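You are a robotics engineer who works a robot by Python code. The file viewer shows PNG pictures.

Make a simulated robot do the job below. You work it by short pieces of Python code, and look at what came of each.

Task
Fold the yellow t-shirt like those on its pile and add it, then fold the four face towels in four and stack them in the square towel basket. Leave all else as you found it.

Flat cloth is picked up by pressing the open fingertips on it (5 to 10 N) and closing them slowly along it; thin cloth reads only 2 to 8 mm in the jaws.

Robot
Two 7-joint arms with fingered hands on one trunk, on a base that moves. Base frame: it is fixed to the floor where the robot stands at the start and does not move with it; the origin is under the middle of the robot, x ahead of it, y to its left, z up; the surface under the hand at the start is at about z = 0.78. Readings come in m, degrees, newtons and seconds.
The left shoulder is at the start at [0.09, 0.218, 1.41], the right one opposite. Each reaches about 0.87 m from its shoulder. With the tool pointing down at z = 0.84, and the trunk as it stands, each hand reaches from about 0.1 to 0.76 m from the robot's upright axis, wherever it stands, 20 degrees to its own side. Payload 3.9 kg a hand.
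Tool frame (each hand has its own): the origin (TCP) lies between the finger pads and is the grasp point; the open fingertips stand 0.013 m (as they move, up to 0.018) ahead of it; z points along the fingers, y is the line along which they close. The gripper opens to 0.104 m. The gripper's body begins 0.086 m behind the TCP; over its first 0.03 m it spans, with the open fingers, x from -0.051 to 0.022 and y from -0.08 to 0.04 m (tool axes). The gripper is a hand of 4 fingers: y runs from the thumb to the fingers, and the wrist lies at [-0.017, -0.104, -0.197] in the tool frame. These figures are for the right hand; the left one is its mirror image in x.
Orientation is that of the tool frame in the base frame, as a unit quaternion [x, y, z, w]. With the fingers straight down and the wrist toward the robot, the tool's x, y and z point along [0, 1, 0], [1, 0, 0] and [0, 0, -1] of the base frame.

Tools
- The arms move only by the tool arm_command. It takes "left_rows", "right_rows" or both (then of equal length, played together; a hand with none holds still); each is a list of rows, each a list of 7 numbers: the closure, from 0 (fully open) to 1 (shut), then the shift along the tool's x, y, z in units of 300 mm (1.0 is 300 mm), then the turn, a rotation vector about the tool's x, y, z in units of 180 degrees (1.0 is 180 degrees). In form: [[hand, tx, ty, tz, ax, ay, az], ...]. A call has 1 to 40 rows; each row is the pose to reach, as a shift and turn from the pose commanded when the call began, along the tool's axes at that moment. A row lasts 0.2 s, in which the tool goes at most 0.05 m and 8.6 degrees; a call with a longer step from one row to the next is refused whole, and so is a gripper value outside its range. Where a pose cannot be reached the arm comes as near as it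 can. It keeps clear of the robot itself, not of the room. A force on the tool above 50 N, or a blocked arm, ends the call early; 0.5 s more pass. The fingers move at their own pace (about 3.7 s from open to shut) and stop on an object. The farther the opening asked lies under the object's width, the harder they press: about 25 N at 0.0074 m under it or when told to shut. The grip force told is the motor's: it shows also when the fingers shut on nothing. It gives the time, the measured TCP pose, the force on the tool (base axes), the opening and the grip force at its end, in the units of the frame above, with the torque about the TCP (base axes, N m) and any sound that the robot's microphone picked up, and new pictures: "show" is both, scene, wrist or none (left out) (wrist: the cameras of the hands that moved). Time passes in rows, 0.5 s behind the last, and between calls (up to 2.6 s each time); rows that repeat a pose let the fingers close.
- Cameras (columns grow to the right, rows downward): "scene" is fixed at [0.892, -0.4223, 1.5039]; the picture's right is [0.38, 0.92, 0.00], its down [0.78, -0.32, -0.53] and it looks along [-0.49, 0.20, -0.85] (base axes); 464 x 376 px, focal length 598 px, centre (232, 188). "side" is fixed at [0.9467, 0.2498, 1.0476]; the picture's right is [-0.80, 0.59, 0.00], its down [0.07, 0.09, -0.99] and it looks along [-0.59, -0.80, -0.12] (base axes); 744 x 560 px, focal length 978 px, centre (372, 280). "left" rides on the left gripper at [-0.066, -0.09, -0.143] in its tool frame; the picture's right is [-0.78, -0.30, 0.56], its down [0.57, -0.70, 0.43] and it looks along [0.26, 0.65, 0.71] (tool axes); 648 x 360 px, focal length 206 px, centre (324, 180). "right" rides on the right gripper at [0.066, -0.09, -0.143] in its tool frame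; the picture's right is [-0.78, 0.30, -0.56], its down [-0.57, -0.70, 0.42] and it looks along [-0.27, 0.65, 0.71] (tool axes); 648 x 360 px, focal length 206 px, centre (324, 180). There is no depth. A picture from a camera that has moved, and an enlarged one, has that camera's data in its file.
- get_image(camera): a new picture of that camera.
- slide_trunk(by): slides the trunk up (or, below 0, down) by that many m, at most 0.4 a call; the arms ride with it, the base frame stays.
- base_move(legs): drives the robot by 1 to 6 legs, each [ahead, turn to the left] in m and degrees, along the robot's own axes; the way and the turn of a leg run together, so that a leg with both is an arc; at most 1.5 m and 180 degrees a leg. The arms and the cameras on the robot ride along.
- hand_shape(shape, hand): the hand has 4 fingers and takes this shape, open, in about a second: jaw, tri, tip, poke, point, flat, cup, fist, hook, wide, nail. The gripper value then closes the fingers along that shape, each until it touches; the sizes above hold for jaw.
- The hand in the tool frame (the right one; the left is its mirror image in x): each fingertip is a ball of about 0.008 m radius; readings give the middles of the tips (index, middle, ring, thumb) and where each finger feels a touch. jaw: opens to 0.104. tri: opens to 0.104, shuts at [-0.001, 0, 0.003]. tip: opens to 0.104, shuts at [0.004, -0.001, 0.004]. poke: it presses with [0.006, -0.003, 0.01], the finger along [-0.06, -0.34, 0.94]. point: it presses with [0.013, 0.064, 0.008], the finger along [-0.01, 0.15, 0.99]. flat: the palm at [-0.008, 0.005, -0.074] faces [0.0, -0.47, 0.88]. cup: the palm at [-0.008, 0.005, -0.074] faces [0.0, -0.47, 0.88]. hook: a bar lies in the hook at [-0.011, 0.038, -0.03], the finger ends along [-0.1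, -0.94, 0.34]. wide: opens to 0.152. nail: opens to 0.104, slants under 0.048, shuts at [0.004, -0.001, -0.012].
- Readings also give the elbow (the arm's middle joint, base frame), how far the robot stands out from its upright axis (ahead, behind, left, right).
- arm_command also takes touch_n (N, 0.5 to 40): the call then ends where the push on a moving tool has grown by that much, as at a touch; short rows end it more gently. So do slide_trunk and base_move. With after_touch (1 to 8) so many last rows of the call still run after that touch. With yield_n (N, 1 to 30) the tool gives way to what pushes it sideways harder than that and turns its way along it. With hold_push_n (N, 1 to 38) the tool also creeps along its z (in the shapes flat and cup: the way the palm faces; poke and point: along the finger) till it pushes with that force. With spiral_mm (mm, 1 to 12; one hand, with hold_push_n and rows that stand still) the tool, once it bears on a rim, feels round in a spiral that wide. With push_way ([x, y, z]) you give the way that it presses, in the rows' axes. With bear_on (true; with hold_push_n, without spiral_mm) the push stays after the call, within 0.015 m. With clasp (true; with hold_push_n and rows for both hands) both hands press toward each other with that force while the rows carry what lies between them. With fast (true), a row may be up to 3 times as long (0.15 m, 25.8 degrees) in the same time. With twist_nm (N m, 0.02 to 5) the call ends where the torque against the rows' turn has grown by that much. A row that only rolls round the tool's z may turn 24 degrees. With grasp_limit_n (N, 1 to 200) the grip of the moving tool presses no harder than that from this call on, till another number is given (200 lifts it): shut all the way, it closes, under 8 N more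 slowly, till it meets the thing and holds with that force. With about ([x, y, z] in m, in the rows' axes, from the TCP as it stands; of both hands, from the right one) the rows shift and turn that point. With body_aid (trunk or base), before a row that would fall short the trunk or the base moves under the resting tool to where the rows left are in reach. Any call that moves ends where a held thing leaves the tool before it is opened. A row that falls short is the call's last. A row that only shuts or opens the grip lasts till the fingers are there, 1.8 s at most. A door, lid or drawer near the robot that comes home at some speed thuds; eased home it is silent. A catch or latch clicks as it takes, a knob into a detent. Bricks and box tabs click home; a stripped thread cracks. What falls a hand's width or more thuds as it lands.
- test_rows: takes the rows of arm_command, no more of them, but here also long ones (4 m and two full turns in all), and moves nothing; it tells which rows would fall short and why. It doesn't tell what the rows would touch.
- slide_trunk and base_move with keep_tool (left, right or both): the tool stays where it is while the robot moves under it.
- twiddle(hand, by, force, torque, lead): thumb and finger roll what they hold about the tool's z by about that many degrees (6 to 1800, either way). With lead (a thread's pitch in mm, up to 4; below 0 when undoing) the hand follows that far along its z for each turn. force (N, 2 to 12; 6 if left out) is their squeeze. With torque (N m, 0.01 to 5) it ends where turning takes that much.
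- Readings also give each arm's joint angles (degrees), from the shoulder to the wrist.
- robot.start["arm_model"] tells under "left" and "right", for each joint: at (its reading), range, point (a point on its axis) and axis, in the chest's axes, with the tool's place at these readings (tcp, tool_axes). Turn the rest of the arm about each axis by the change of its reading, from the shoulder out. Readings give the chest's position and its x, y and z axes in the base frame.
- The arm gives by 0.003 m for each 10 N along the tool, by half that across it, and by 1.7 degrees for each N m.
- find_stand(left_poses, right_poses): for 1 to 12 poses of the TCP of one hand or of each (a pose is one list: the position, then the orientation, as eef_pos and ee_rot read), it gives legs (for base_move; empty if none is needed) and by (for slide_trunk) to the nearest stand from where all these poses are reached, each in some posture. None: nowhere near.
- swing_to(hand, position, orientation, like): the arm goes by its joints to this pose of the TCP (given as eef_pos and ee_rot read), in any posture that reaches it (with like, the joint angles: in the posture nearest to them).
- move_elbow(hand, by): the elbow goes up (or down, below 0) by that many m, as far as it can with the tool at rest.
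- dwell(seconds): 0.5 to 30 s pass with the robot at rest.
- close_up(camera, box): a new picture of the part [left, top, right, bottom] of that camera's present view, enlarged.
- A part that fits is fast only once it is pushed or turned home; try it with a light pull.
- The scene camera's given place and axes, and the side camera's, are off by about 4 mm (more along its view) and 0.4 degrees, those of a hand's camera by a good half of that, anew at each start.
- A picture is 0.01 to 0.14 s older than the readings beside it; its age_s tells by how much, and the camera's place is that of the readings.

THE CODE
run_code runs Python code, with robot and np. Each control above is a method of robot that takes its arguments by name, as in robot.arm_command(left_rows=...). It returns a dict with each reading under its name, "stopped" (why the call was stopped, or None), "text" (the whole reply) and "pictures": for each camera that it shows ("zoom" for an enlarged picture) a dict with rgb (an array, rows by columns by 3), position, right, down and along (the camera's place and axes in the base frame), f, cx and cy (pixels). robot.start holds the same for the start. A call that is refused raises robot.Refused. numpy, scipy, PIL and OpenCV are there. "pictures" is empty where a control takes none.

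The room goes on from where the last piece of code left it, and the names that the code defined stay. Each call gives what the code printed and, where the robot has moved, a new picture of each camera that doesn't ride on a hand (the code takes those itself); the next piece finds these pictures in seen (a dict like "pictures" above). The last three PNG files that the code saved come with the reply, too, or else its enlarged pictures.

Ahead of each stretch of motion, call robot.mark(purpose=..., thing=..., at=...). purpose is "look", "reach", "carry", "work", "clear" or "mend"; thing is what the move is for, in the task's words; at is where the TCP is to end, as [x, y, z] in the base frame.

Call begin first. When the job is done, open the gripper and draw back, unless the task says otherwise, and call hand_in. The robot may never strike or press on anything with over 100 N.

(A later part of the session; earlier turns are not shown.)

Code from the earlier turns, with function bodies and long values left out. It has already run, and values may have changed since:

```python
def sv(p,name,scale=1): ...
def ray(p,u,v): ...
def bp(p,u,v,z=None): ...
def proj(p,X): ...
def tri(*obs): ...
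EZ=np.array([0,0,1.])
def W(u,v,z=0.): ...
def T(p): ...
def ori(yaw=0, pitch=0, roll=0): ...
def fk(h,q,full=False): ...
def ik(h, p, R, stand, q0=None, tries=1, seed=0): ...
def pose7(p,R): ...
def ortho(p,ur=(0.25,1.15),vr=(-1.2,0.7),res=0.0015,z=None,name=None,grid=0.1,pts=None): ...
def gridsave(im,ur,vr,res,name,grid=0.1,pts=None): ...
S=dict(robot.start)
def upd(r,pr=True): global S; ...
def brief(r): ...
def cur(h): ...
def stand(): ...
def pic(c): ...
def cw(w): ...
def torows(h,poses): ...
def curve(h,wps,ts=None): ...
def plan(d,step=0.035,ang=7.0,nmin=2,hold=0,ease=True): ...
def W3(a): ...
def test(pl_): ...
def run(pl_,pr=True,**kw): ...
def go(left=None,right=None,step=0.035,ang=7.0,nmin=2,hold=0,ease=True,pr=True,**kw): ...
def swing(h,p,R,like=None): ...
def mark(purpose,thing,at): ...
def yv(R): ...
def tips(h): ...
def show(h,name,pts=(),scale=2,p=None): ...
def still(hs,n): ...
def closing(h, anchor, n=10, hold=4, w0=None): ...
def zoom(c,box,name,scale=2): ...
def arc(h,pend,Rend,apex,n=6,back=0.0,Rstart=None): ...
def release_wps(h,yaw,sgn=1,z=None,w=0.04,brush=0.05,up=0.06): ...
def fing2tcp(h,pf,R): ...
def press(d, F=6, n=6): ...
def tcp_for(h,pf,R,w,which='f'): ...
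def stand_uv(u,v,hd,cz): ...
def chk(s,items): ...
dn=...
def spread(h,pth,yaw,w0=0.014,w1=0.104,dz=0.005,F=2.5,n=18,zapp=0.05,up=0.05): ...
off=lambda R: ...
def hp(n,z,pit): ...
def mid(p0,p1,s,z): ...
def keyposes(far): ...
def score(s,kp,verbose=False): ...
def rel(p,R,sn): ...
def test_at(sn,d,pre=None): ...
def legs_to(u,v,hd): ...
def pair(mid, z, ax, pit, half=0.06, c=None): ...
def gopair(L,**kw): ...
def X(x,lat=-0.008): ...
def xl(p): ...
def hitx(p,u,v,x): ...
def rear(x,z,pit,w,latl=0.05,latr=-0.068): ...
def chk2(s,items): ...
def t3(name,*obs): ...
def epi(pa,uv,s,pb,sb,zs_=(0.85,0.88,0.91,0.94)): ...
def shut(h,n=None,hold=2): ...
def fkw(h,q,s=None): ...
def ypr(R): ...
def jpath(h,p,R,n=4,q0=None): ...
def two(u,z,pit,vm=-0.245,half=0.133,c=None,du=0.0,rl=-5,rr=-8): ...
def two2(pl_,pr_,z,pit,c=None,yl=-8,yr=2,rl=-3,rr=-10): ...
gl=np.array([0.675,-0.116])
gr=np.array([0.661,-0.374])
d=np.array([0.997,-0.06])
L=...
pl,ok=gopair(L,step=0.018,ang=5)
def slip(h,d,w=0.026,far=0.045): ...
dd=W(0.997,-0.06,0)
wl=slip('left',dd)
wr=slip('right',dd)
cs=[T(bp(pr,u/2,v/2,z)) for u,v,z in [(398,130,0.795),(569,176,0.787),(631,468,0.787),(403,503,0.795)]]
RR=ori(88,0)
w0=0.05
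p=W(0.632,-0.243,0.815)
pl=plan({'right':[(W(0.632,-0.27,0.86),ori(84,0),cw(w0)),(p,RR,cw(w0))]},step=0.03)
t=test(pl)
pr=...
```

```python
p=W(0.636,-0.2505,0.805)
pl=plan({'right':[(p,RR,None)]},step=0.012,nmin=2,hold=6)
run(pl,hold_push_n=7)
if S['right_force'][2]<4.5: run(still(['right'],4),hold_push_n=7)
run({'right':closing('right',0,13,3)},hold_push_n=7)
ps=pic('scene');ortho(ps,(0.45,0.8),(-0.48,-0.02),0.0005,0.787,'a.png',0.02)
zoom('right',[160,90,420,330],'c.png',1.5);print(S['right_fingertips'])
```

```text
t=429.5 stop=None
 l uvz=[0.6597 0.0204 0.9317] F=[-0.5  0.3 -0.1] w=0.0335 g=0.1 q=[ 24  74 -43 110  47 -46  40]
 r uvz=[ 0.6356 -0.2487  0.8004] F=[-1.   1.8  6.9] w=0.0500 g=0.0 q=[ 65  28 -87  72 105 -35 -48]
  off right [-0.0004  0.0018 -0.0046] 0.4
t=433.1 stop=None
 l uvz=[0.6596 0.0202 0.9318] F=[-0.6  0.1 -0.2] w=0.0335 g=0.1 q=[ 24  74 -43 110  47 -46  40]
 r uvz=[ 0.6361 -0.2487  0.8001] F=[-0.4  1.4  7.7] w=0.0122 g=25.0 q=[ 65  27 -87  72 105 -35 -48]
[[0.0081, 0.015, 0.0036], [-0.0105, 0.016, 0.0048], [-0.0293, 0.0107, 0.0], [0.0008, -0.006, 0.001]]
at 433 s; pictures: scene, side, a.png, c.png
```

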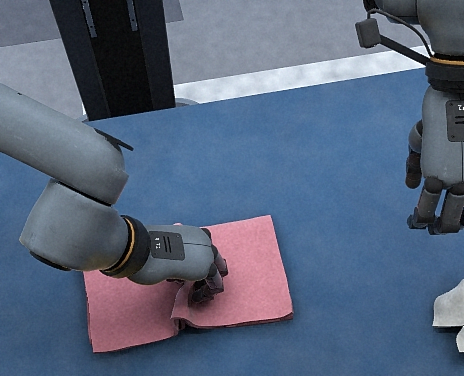

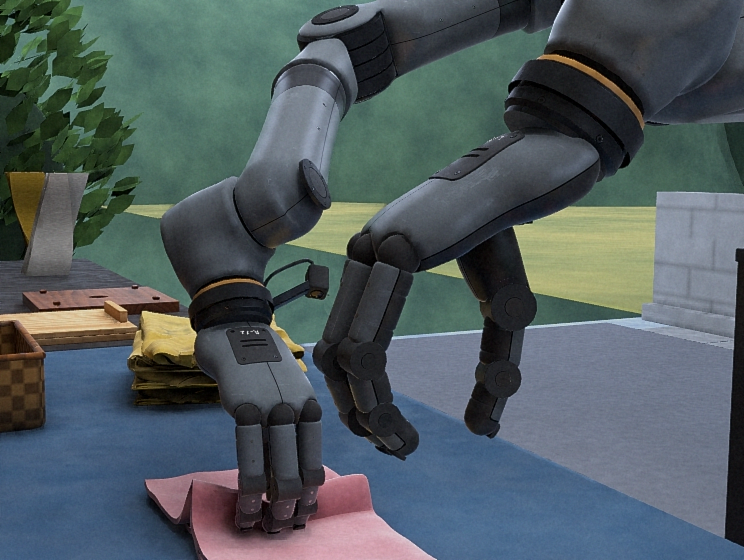

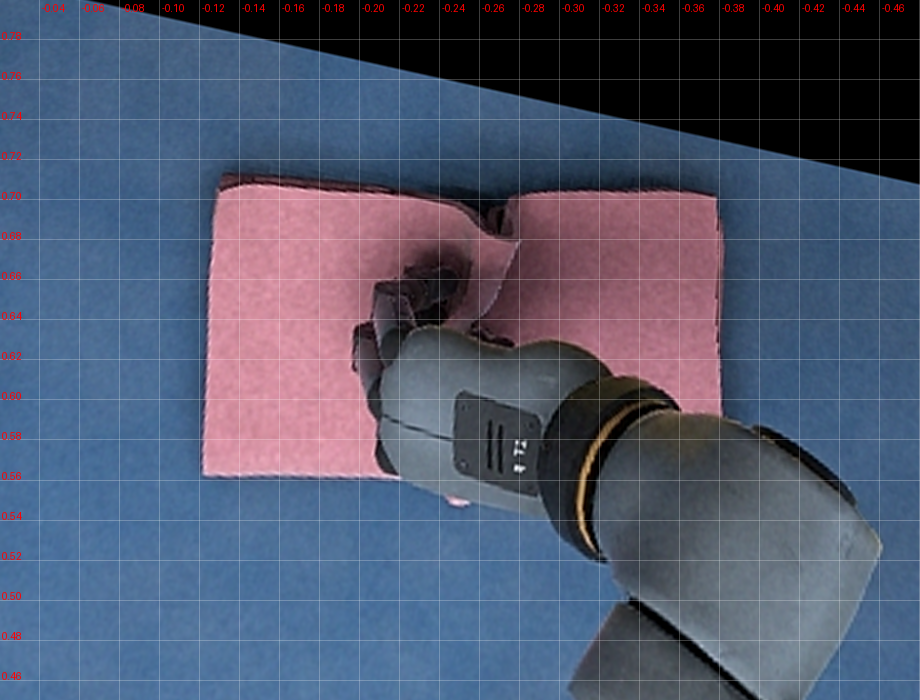

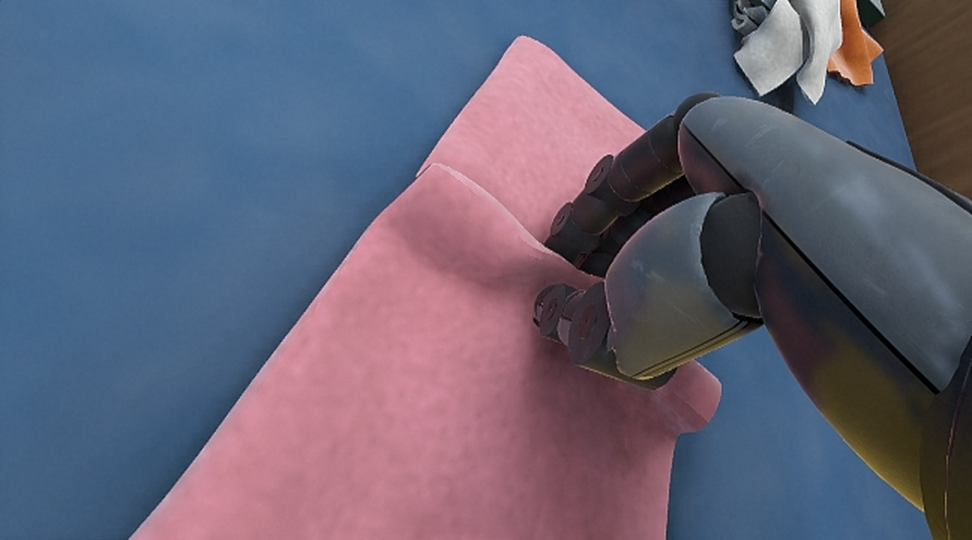

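```python
mark('carry','pink face towel',W(0.64,-0.36,0.99))
pl=plan({'right':[(W(0.636,-0.25,0.88),ori(86,0),None),(W(0.636,-0.27,0.96),ori(65,0),None),(W(0.64,-0.34,0.99),ori(15,0),None)]},step=0.022,ang=6)
t=test(pl);print(t[:100])
if t.startswith('every'):
    run(pl)
    zoom('side',[100,180,380,480],'a.png',1.5);sv(pic('left'),'b.png',2);sv(pic('right'),'c.png',2)
```

```text
every row is in reach
right fingertips at the last pose, as now bent (base frame): [[0.585, -0.438, 
t=436.9 stop=None
 l uvz=[0.6605 0.0201 0.9314] F=[-0.5  0.2 -0.1] w=0.0335 g=0.1 q=[ 24  74 -44 110  47 -46  40]
 r uvz=[ 0.6402 -0.341   0.9865] F=[ 0.   0.1 -0.2] w=0.0090 g=25.5 q=[ 74  58 -90 119  39 -58  80]
  off right [ 0.0002 -0.001  -0.0035] 0.5
at 438 s; pictures: scene, side, a.png, b.png, c.png
```

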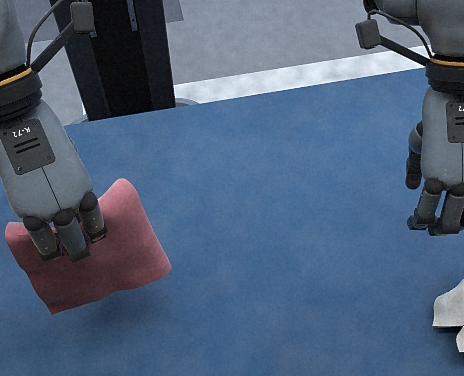

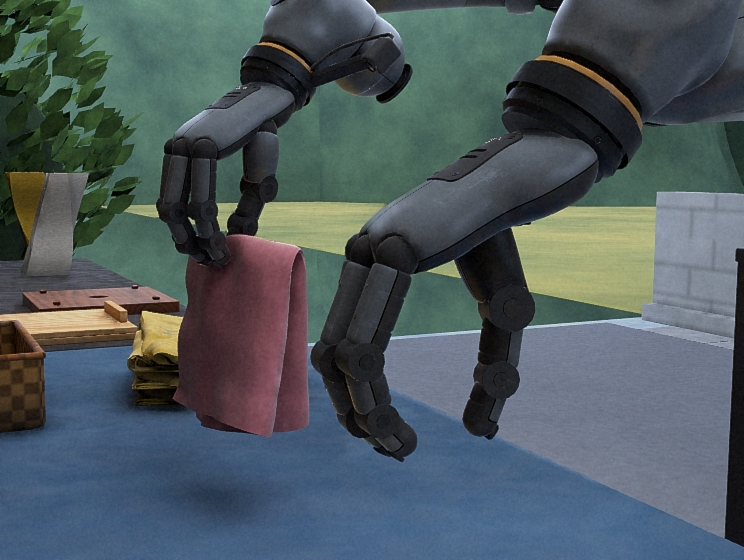

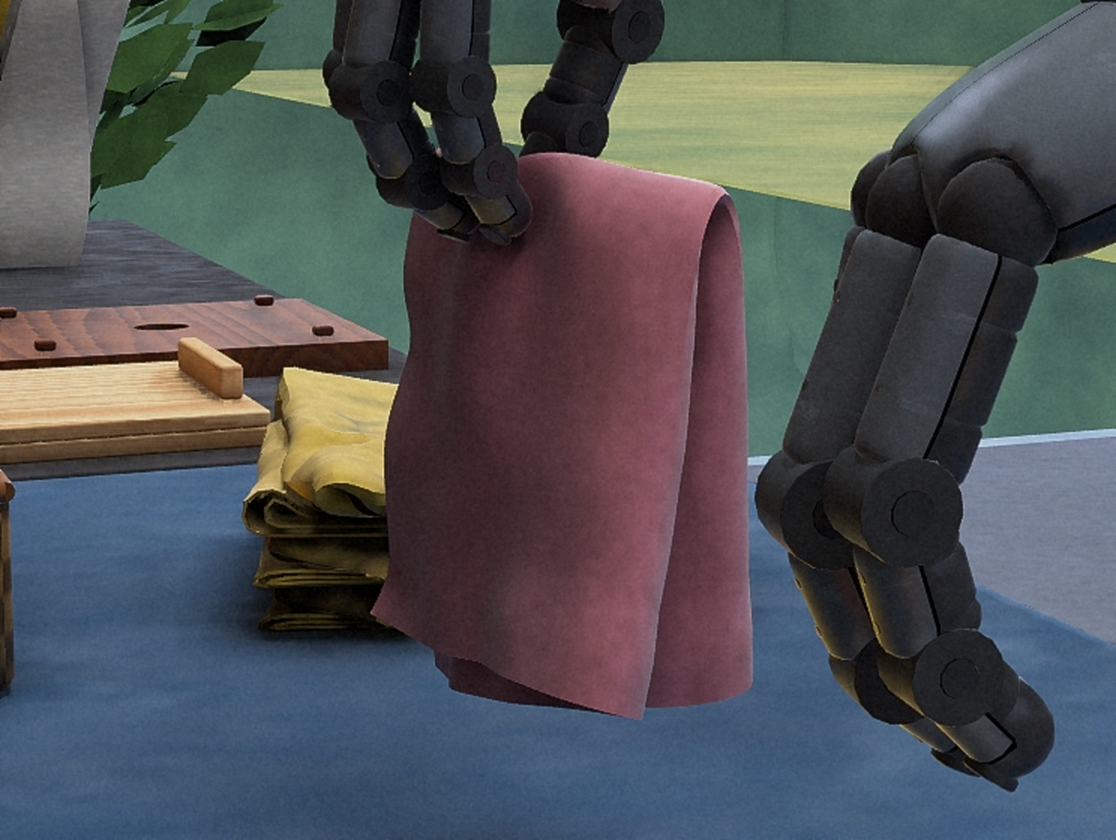

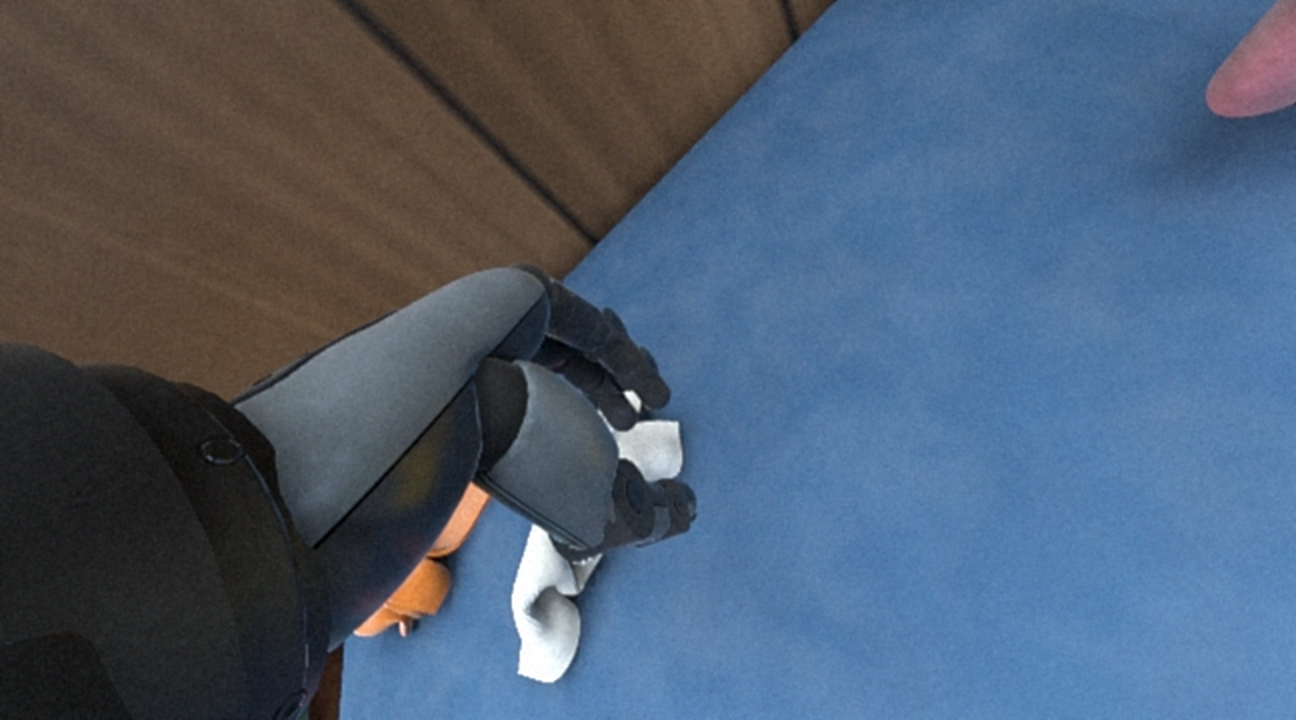

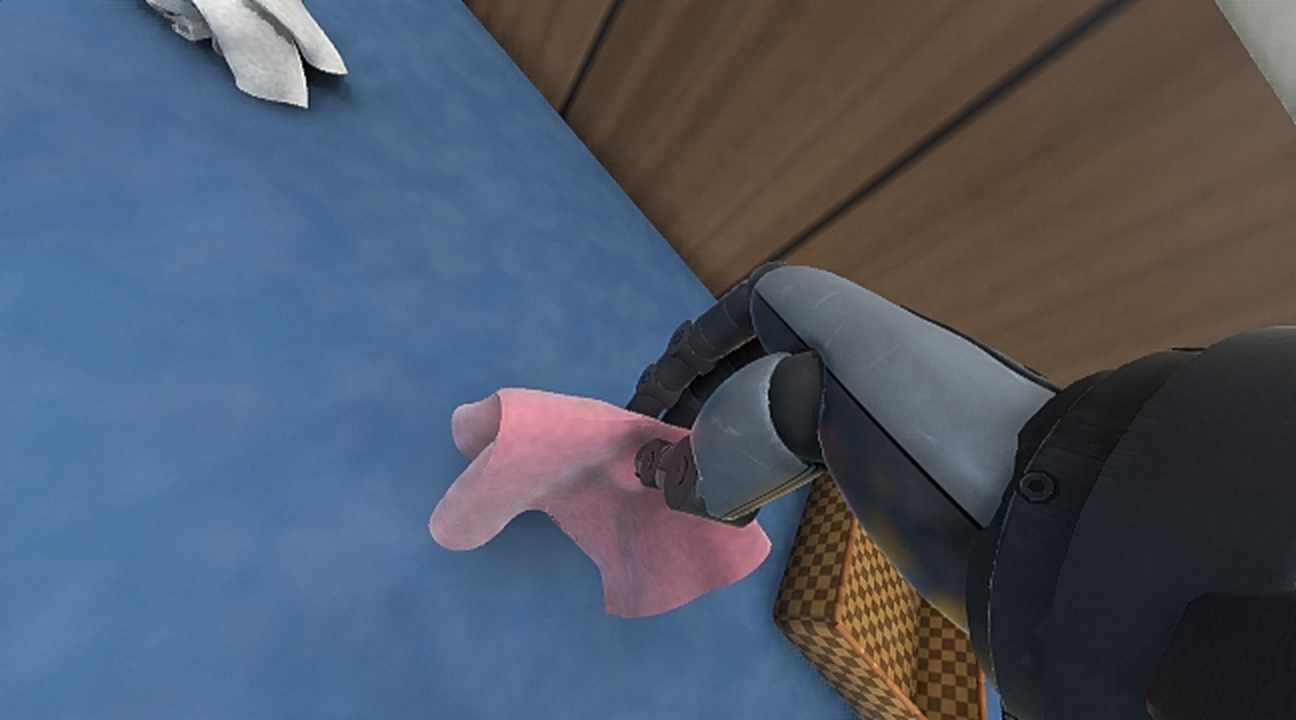

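```python
def bpath(z0=0.0,uc=0.871,vc=-0.739,yaw=0):
    du=uc-0.871
    return [(W(0.73+du,vc,1.0+z0*0.3),ori(yaw,0)),(W(0.795+du,vc,0.955+z0*0.3),ori(yaw,-3)),(W(0.85+du,vc,0.885+z0*0.6),ori(yaw,-8)),(W(0.89+du,vc,0.835+z0),ori(yaw,-12)),(W(0.915+du,vc,0.815+z0),ori(yaw,-15))]
for c in [(0.235,-0.294,0,1.27),(0.235,-0.294,0,1.22),(0.235,-0.294,10,1.22),(0.235,-0.38,0,1.27),(0.235,-0.38,0,1.22),(0.22,-0.45,0,1.25)]:
    print(c,test_at(stand_uv(*c),{'right':bpath()}))
    chk2(stand_uv(*c),[('right',0.915,-0.739,0.815,0,-15,0)])
```

```text
(0.235, -0.294, 0, 1.27) every row is in reach
r 0.915 -0.739 0.815 0 -15 0 err 0.01 [ 58  37 -66  21  90 -46 -10] elb [ 0.57 -0.62  1.17] wr [ 0.86 -0.76  1.03] z [-0.26 -0.   -0.97]
(0.235, -0.294, 0, 1.22) every row is in reach
r 0.915 -0.739 0.815 0 -15 0 err 0.0 [ 64  54 -87  48  99 -42   5] elb [ 0.55 -0.69  1.17] wr [ 0.87 -0.76  1.03] z [-0.26 -0.   -0.97]
(0.235, -0.294, 10, 1.22) every row is in reach
r 0.915 -0.739 0.815 0 -15 0 err 0.0 [ 58  73 -89  62 101 -37  11] elb [ 0.56 -0.7   1.2 ] wr [ 0.87 -0.76  1.03] z [-0.26 -0.   -0.97]
(0.235, -0.38, 0, 1.27) every row is in reach
r 0.915 -0.739 0.815 0 -15 0 err 0.0 [ 62  49 -90  54  86 -38  24] elb [ 0.55 -0.76  1.2 ] wr [ 0.87 -0.76  1.03] z [-0.26 -0.   -0.97]
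(0.235, -0.38, 0, 1.22) every row is in reach
r 0.915 -0.739 0.815 0 -15 0 err 0.0 [ 64  56 -87  64  83 -42  28] elb [ 0.54 -0.78  1.18] wr [ 0.87 -0.76  1.03] z [-0.26 -0.   -0.97]
(0.22, -0.45, 0, 1.25) every row is in reach
r 0.915 -0.739 0.815 0 -15 0 err 0.0 [ 64  45 -88  59  78 -42  35] elb [ 0.55 -0.81  1.18] wr [ 0.87 -0.76  1.03] z [-0.26 -0.   -0.97]
at 438 s; pictures: scene, side
```

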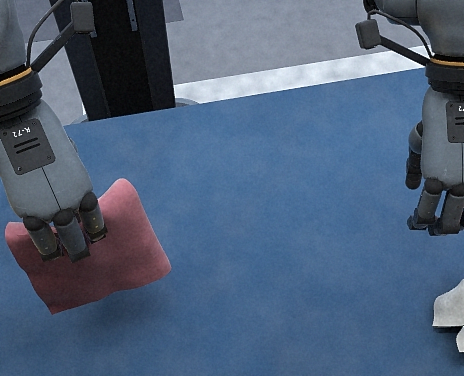

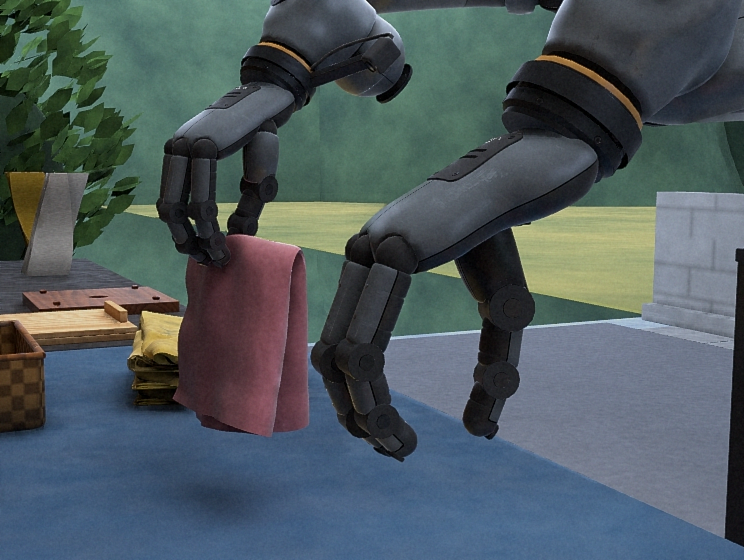

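```python
mark('carry','pink face towel',W(0.915,-0.739,0.815))
pl=plan({'right':[(W(0.62,-0.50,1.03),ori(8,0),None),(W(0.565,-0.735,1.04),ori(0,0),None)]},step=0.04)
t=test(pl);print(t[:100])
if t.startswith('every'):
    run(pl)
    r=upd(robot.base_move(legs=[[0.155,0]]))
    r=upd(robot.slide_trunk(by=-0.03))
    print(np.round(T(np.array(S['chest position'])),3),S['robot x, y, heading'])
    pr=pic('right');sv(pr,'a.png',2)
    ortho(pr,(0.7,1.05),(-0.92,-0.56),0.0005,0.865,'b.png',0.02)
    sv(pic('left'),'c.png',2)
```

```text
every row is in reach
right fingertips at the last pose, as now bent (base frame): [[0.441, -0.816, 
t=440.8 stop=None
 l uvz=[0.6605 0.0199 0.9317] F=[-0.6  0.3  0. ] w=0.0335 g=0.1 q=[ 24  74 -44 110  47 -46  40]
 r uvz=[ 0.5631 -0.7351  1.039 ] F=[-0.1  0.2 -0.2] w=0.0090 g=24.9 q=[ 63 120 -89 129  67 -27  43]
t=442.3 stop=None
 l uvz=[0.8182 0.0191 0.9332] F=[-0.9  0.1  0.3] w=0.0335 g=0.1 q=[ 24  74 -44 110  47 -46  40]
 r uvz=[ 0.7195 -0.7358  1.0401] F=[-0.4  0.3 -0.2] w=0.0090 g=25.2 q=[ 63 120 -89 129  67 -27  43]
t=443.2 stop=None
 l uvz=[0.8219 0.0196 0.9009] F=[-0.3  0.2 -0.1] w=0.0335 g=0.1 q=[ 24  74 -43 110  47 -46  40]
 r uvz=[ 0.7236 -0.7354  1.0086] F=[ 0.  -0.1 -0.6] w=0.0090 g=25.2 q=[ 64 120 -90 129  67 -28  43]
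[ 0.239 -0.294  1.239] [0.1796, -0.333, -9.9]
at 444 s; pictures: scene, side, a.png, b.png, c.png
```

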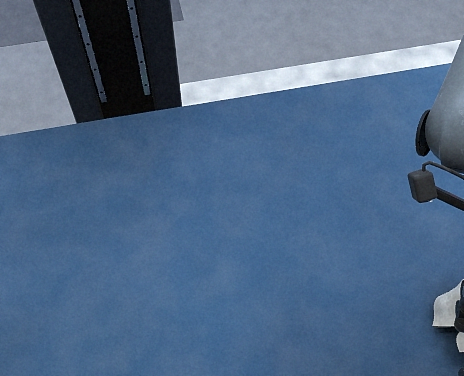

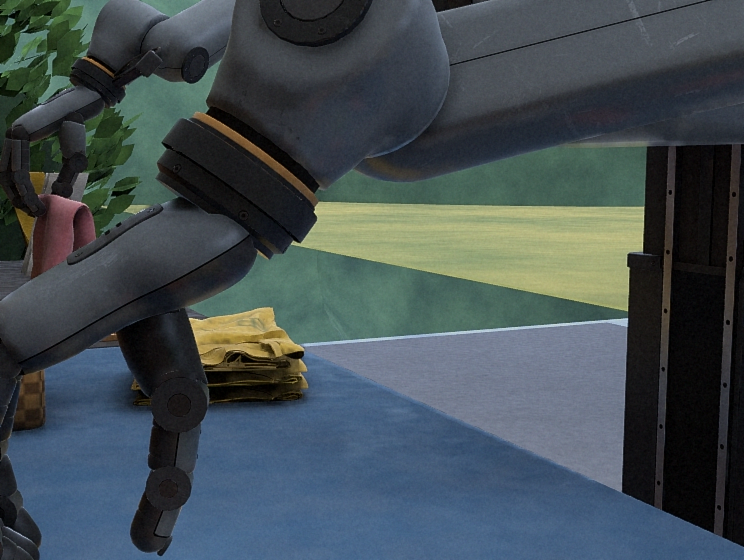

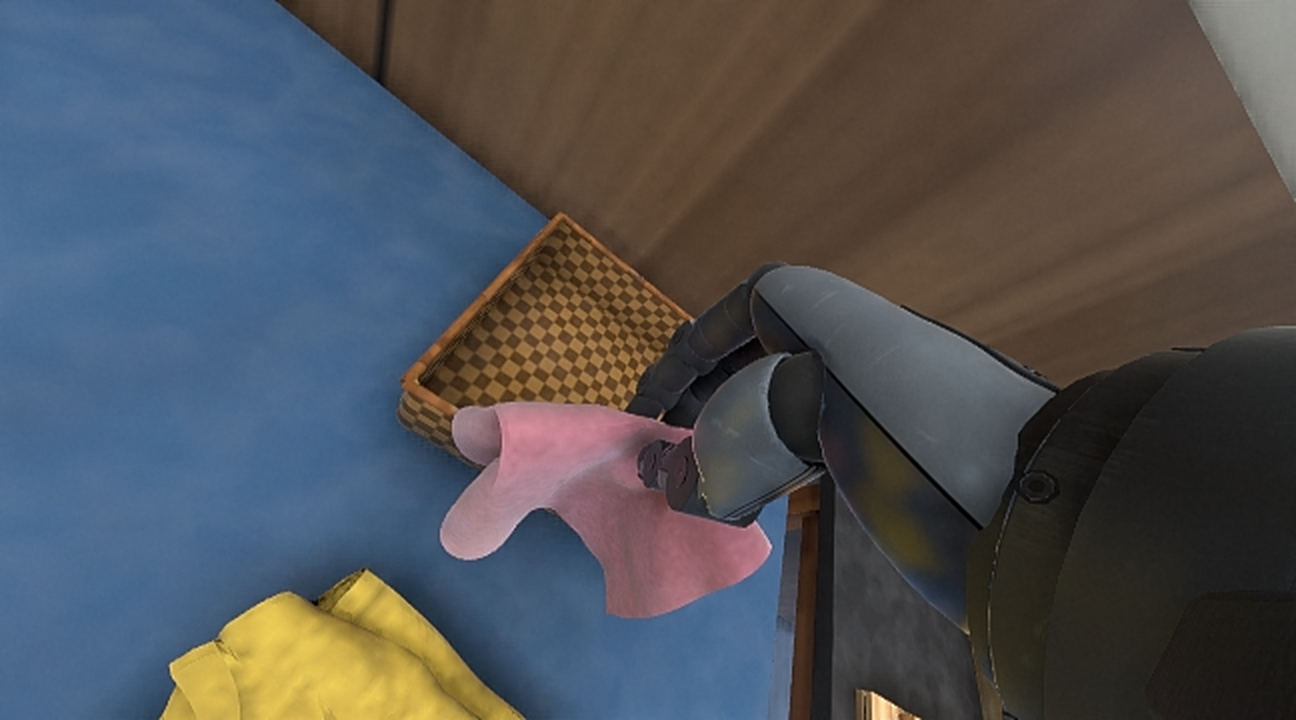

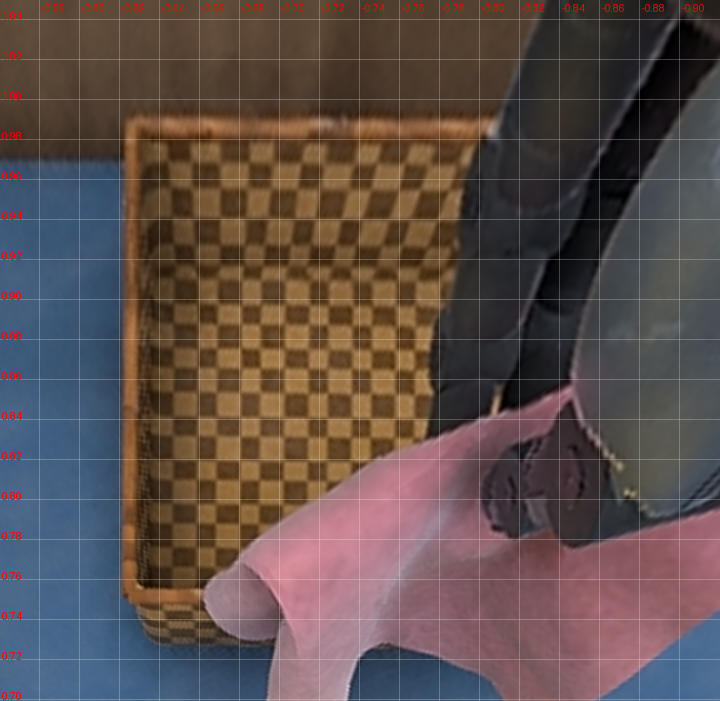

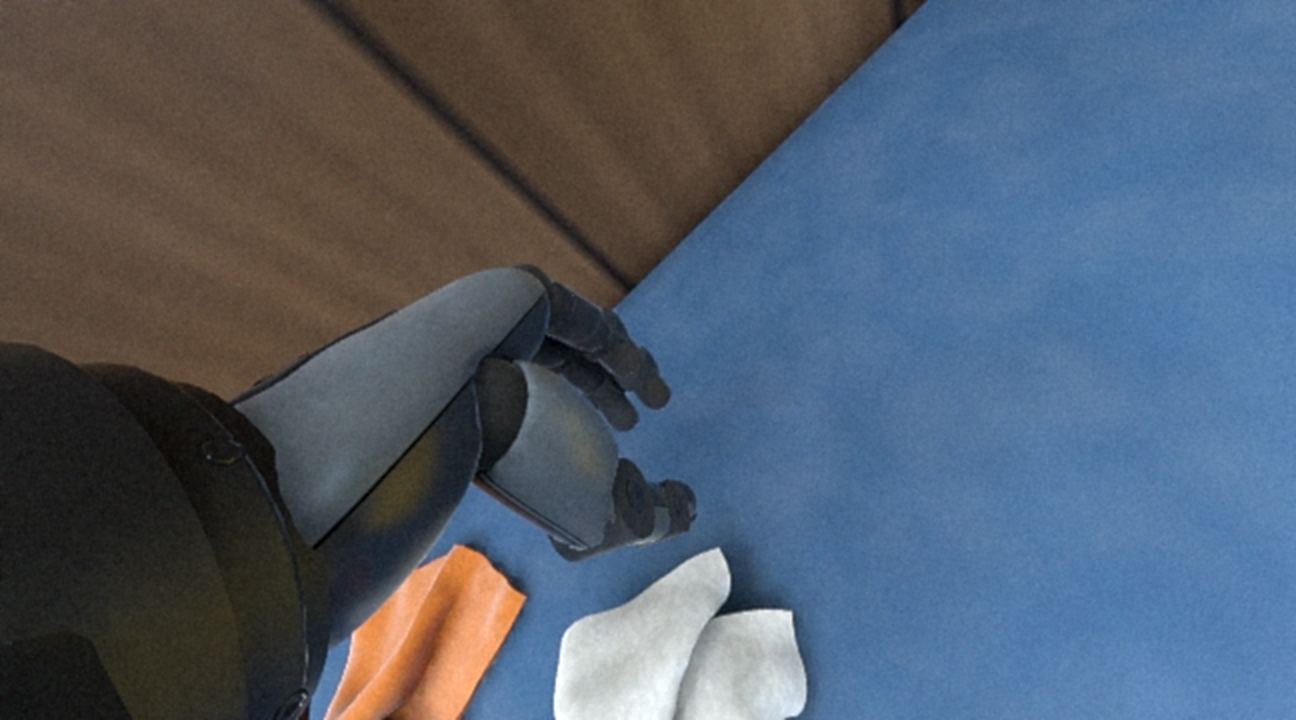

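```python
bp_=bpath(0,0.869,-0.742)
pl=plan({'right':[(p,R,None) for p,R in bp_[1:4]]},step=0.018)
t=test(pl);print(t[:100])
if t.startswith('every'):
    run(pl)
    pr=pic('right');sv(pr,'a.png',2)
```

```text
every row is in reach
right fingertips at the last pose, as now bent (base frame): [[0.757, -0.879, 
t=450.0 stop=None
 l uvz=[0.8205 0.0198 0.9014] F=[-0.3  0.2  0.2] w=0.0335 g=0.1 q=[ 24  74 -43 110  47 -46  40]
 r uvz=[ 0.8869 -0.7424  0.8356] F=[0.3 0.1 0.2] w=0.0090 g=25.0 q=[ 61  66 -88  67  89 -36  18]
at 450 s; pictures: scene, side, a.png
```

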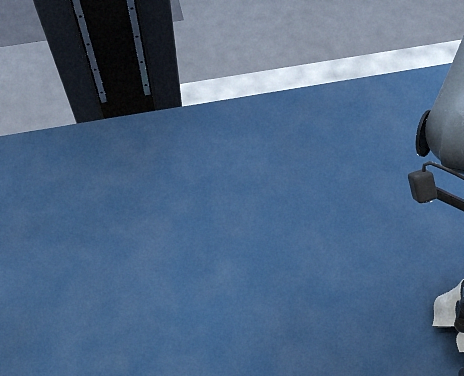

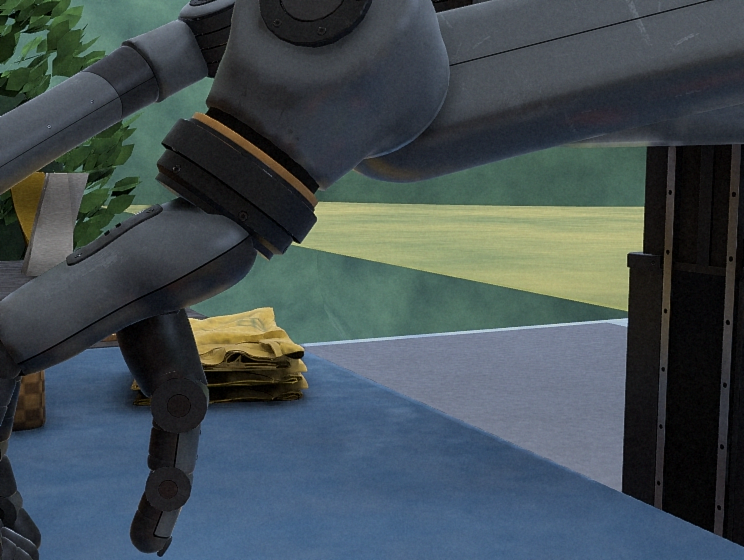

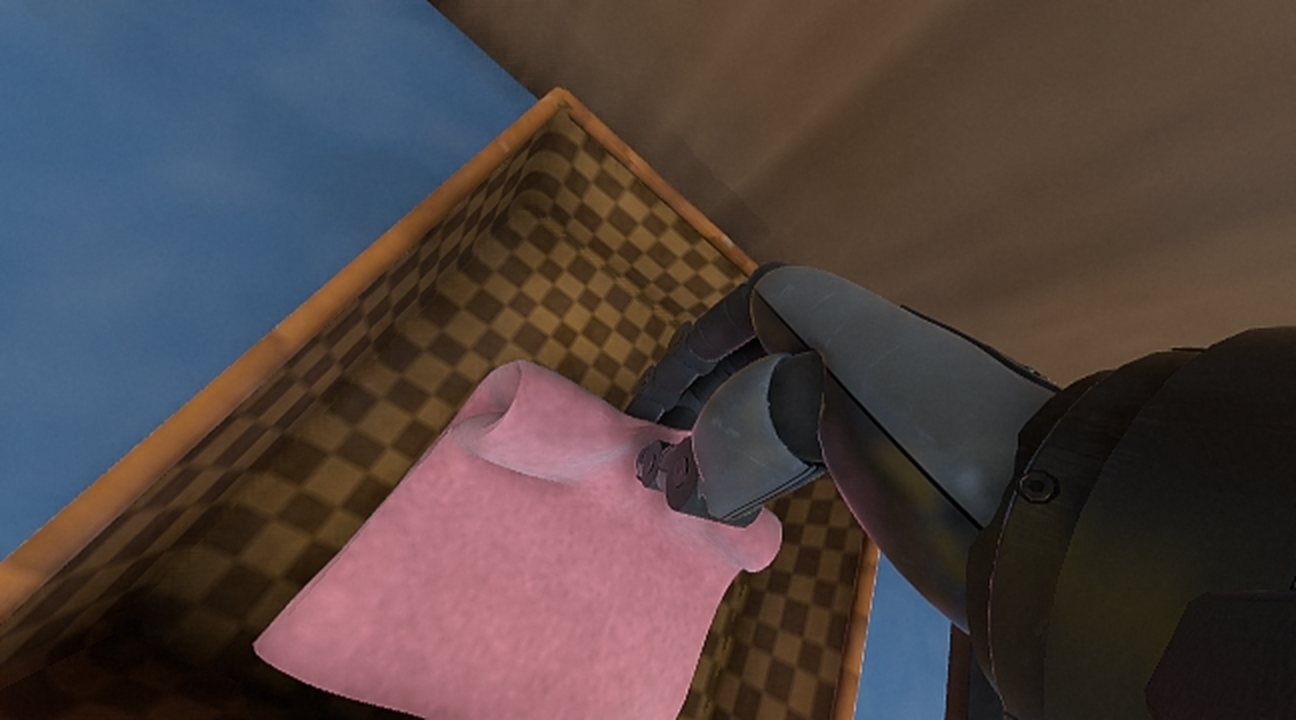

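```python
for z in (0.79,0.80,0.81): print(z,np.round(T(bp(pr,128,324,z)),3),np.round(T(bp(pr,343,359,z)),3))
for z in (0.855,0.865): print('rim',z,np.round(T(bp(pr,280,44,z)),3),np.round(T(bp(pr,0,280,z)),3),np.round(T(bp(pr,431,359,z)),3))
ortho(pr,(0.72,1.02),(-0.89,-0.59),0.0005,0.787,'b.png',0.02)
print(np.round([T(t) for t in tips('right')],3))
```

```text
0.79 [ 0.768 -0.665  0.79 ] [ 0.799 -0.843  0.79 ]
0.8 [ 0.771 -0.666  0.8  ] [ 0.8   -0.834  0.8  ]
0.81 [ 0.774 -0.666  0.81 ] [ 0.802 -0.826  0.81 ]
rim 0.855 [ 0.997 -0.624  0.855] [ 0.786 -0.62   0.855] [ 0.833 -0.875  0.855]
rim 0.865 [ 0.985 -0.628  0.865] [ 0.789 -0.624  0.865] [ 0.833 -0.861  0.865]
[[ 0.898 -0.735  0.83 ]
 [ 0.902 -0.753  0.828]
 [ 0.896 -0.772  0.835]
 [ 0.88  -0.749  0.836]]
at 450 s; pictures: b.png
```

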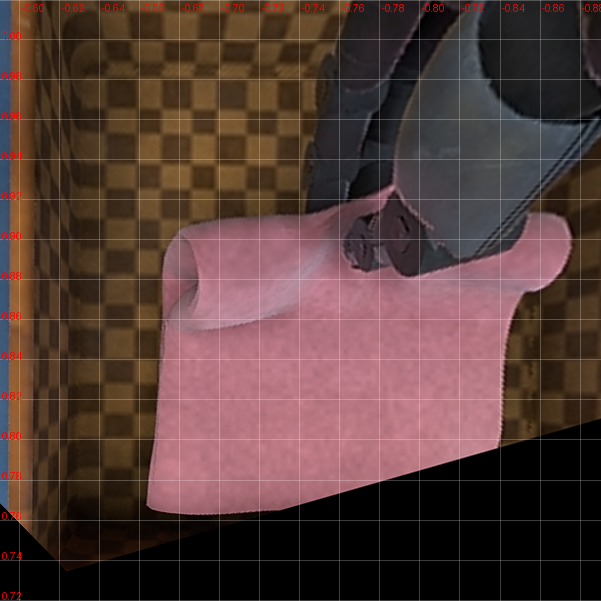

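```python
Re=ori(0,-15);pe=W(0.913,-0.739,0.818)
go(right=[(pe,Re,None)],step=0.012,nmin=4)
mark('clear','pink face towel',W(0.88,-0.76,0.95))
go(right=[(pe+W(-0.012,0,0.003),Re,cw(0.036))],step=0.012,nmin=7,pr=False)
go(right=[(pe+W(-0.012,0,0.05),ori(0,-12),None),(W(0.86,-0.80,0.97),ori(5,-12),None)],step=0.02)
pr=pic('right');sv(pr,'a.png',2)
ortho(pr,(0.72,1.02),(-0.89,-0.59),0.0005,0.80,'b.png',0.02);
```

```text
t=451.1 stop=None
 l uvz=[0.8205 0.0198 0.9014] F=[-0.4  0.1  0.1] w=0.0335 g=0.1 q=[ 24  74 -43 110  47 -46  40]
 r uvz=[ 0.9133 -0.7382  0.818 ] F=[-0.1 -0.4  0.4] w=0.0086 g=25.3 q=[ 61  53 -84  48  96 -42   6]
t=455.2 stop=None
 l uvz=[0.8206 0.0195 0.9015] F=[-0.1  0.1  0.1] w=0.0335 g=0.1 q=[ 24  74 -43 110  47 -46  40]
 r uvz=[ 0.86   -0.8012  0.9696] F=[ 0.5 -0.5  0.1] w=0.0324 g=0.0 q=[ 68  83 -83  76 102 -48   2]
at 455 s; pictures: scene, side, a.png, b.png
```

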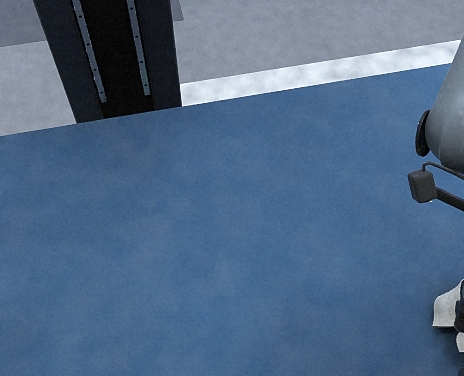

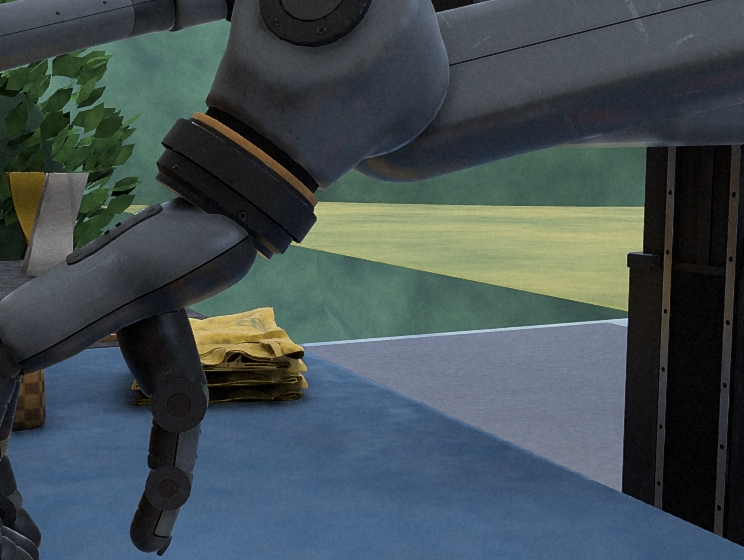

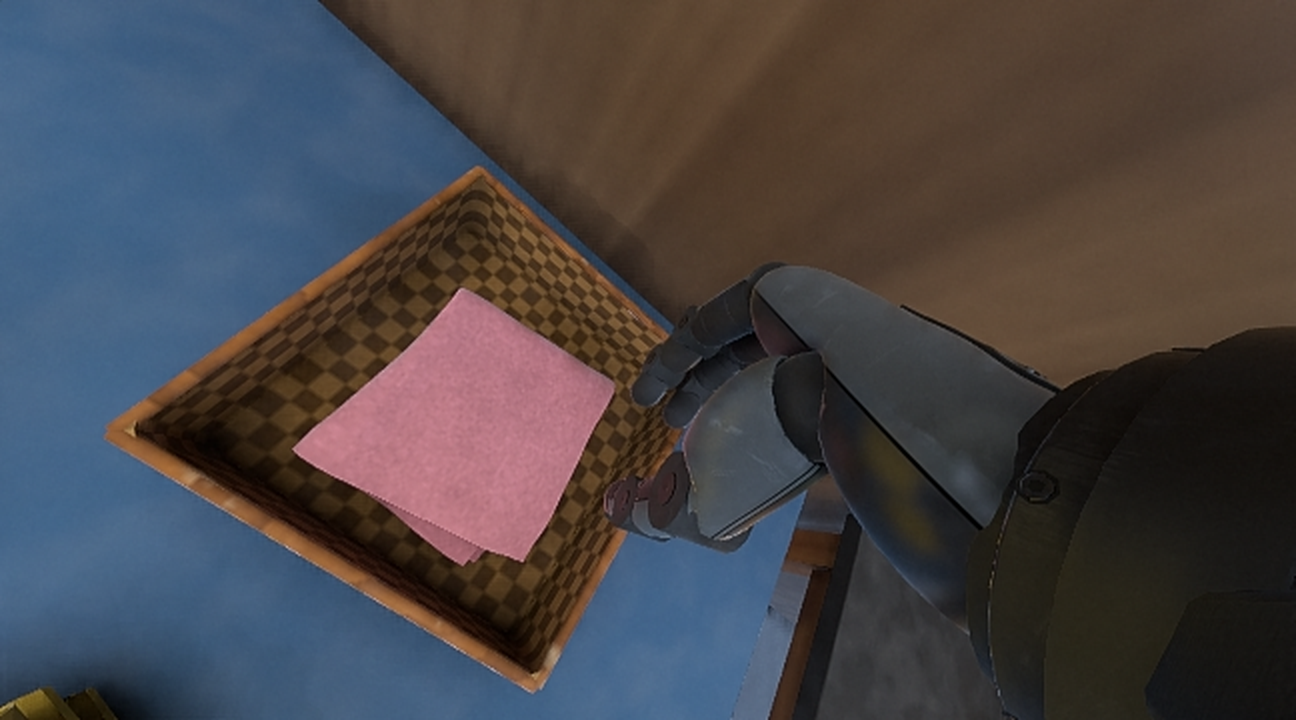

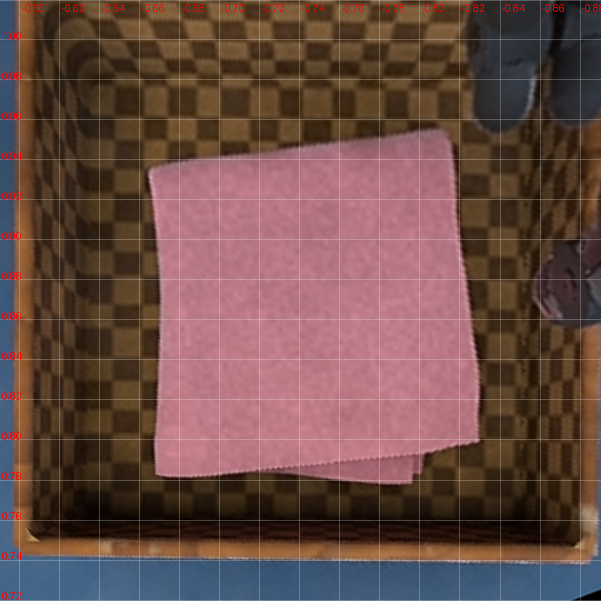

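```python
zl=zoom('left',[250,250,450,360],'a.png',2)
zs=zoom('scene',[400,260,464,376],'b.png',2)
pl_=pic('left');ortho(pl_,(0.65,1.0),(-0.05,0.3),0.0005,0.795,'c.png',0.02);
```

```text
at 455 s; pictures: a.png, b.png, c.png
```

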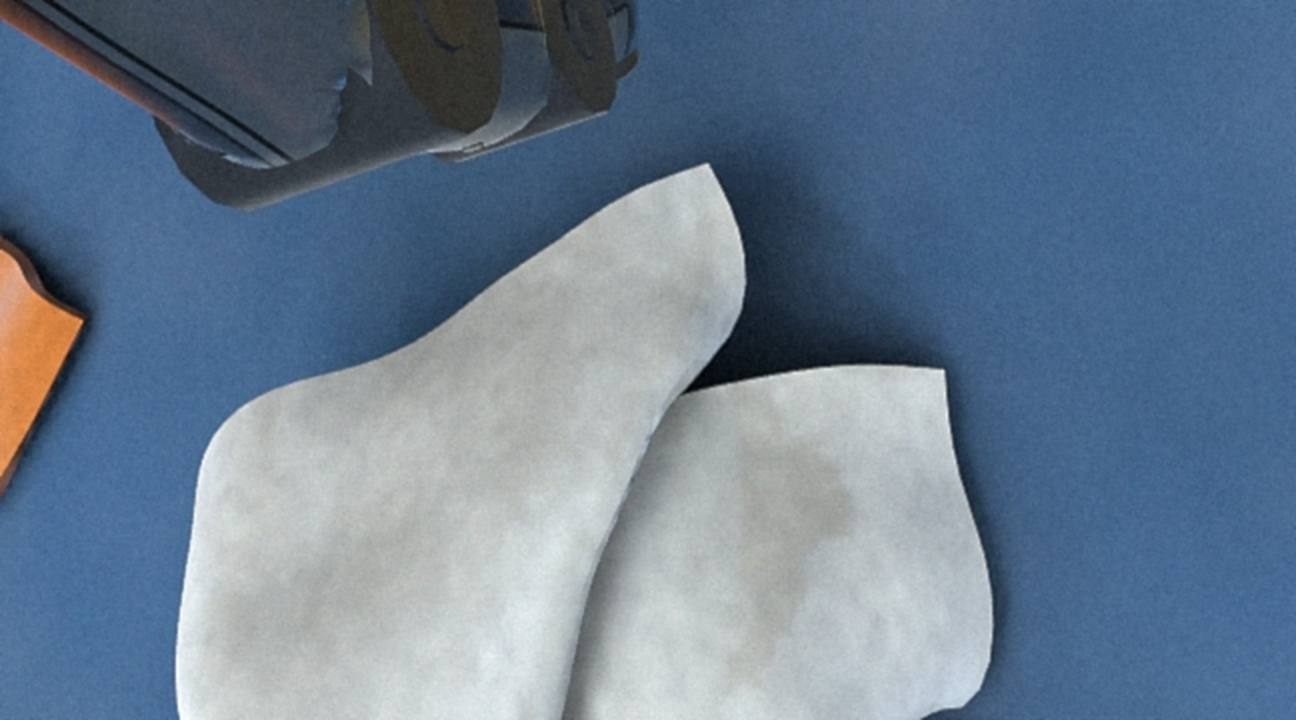

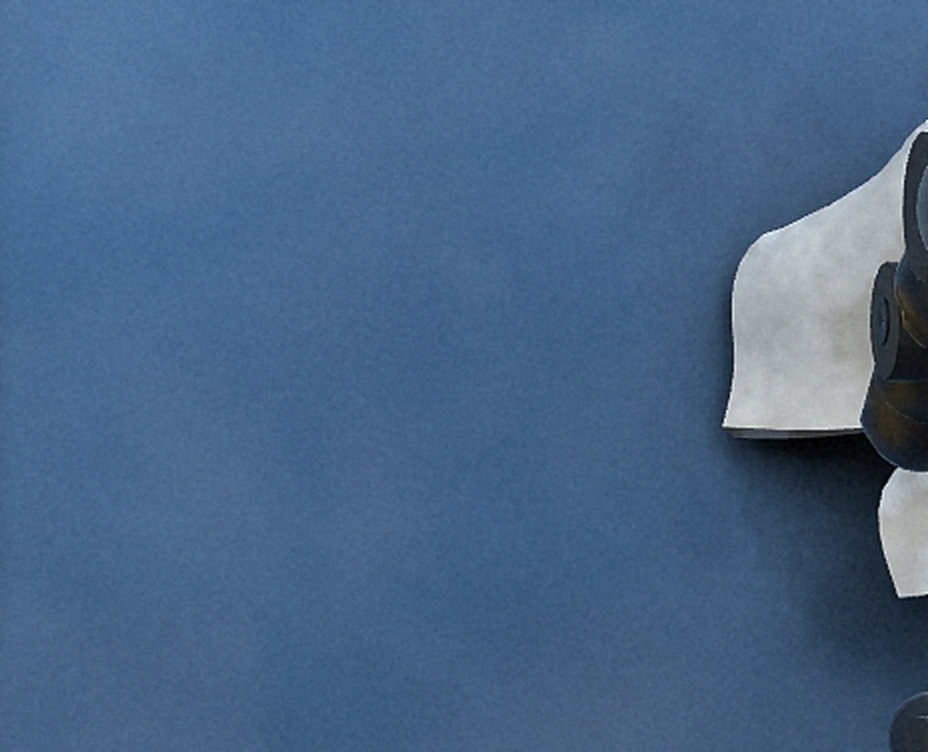

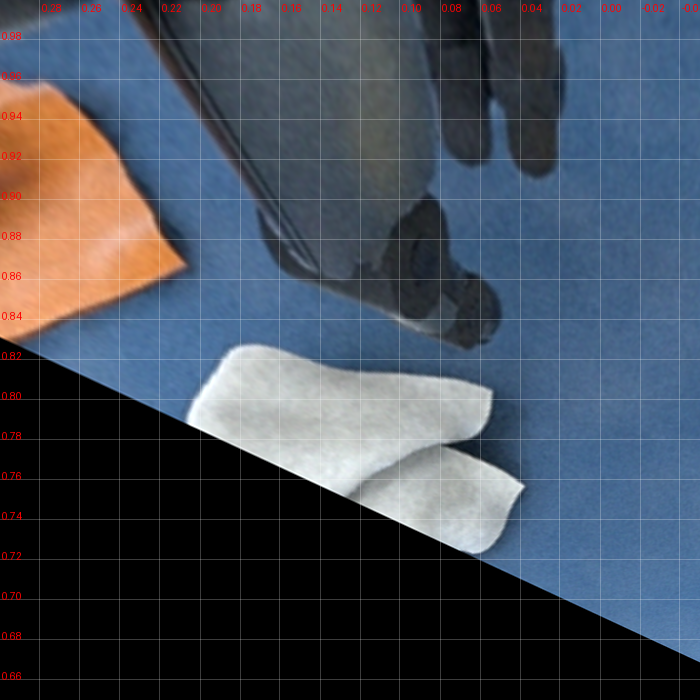

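```python
C2=t3('C2',(zl,708,163,2),(zs,900,597,2))
C1=t3('C1',(zl,944,370,2),(zs,724,427,2))
E=t3('C2 near edge',(zl,745,285,2),(zs,880,500,2))
E=t3('C1 near edge',(zl,990,640,2),(zs,738,270,2))
sv(pic('right'),'a.png',2)
```

```text
C2 [0.801 0.05  0.802] 4.8
C1 [0.758 0.041 0.779] 4.8
C2 near edge [0.783 0.056 0.799] 6.5
C1 near edge [0.727 0.06  0.772] 7.8
at 455 s; pictures: a.png
```

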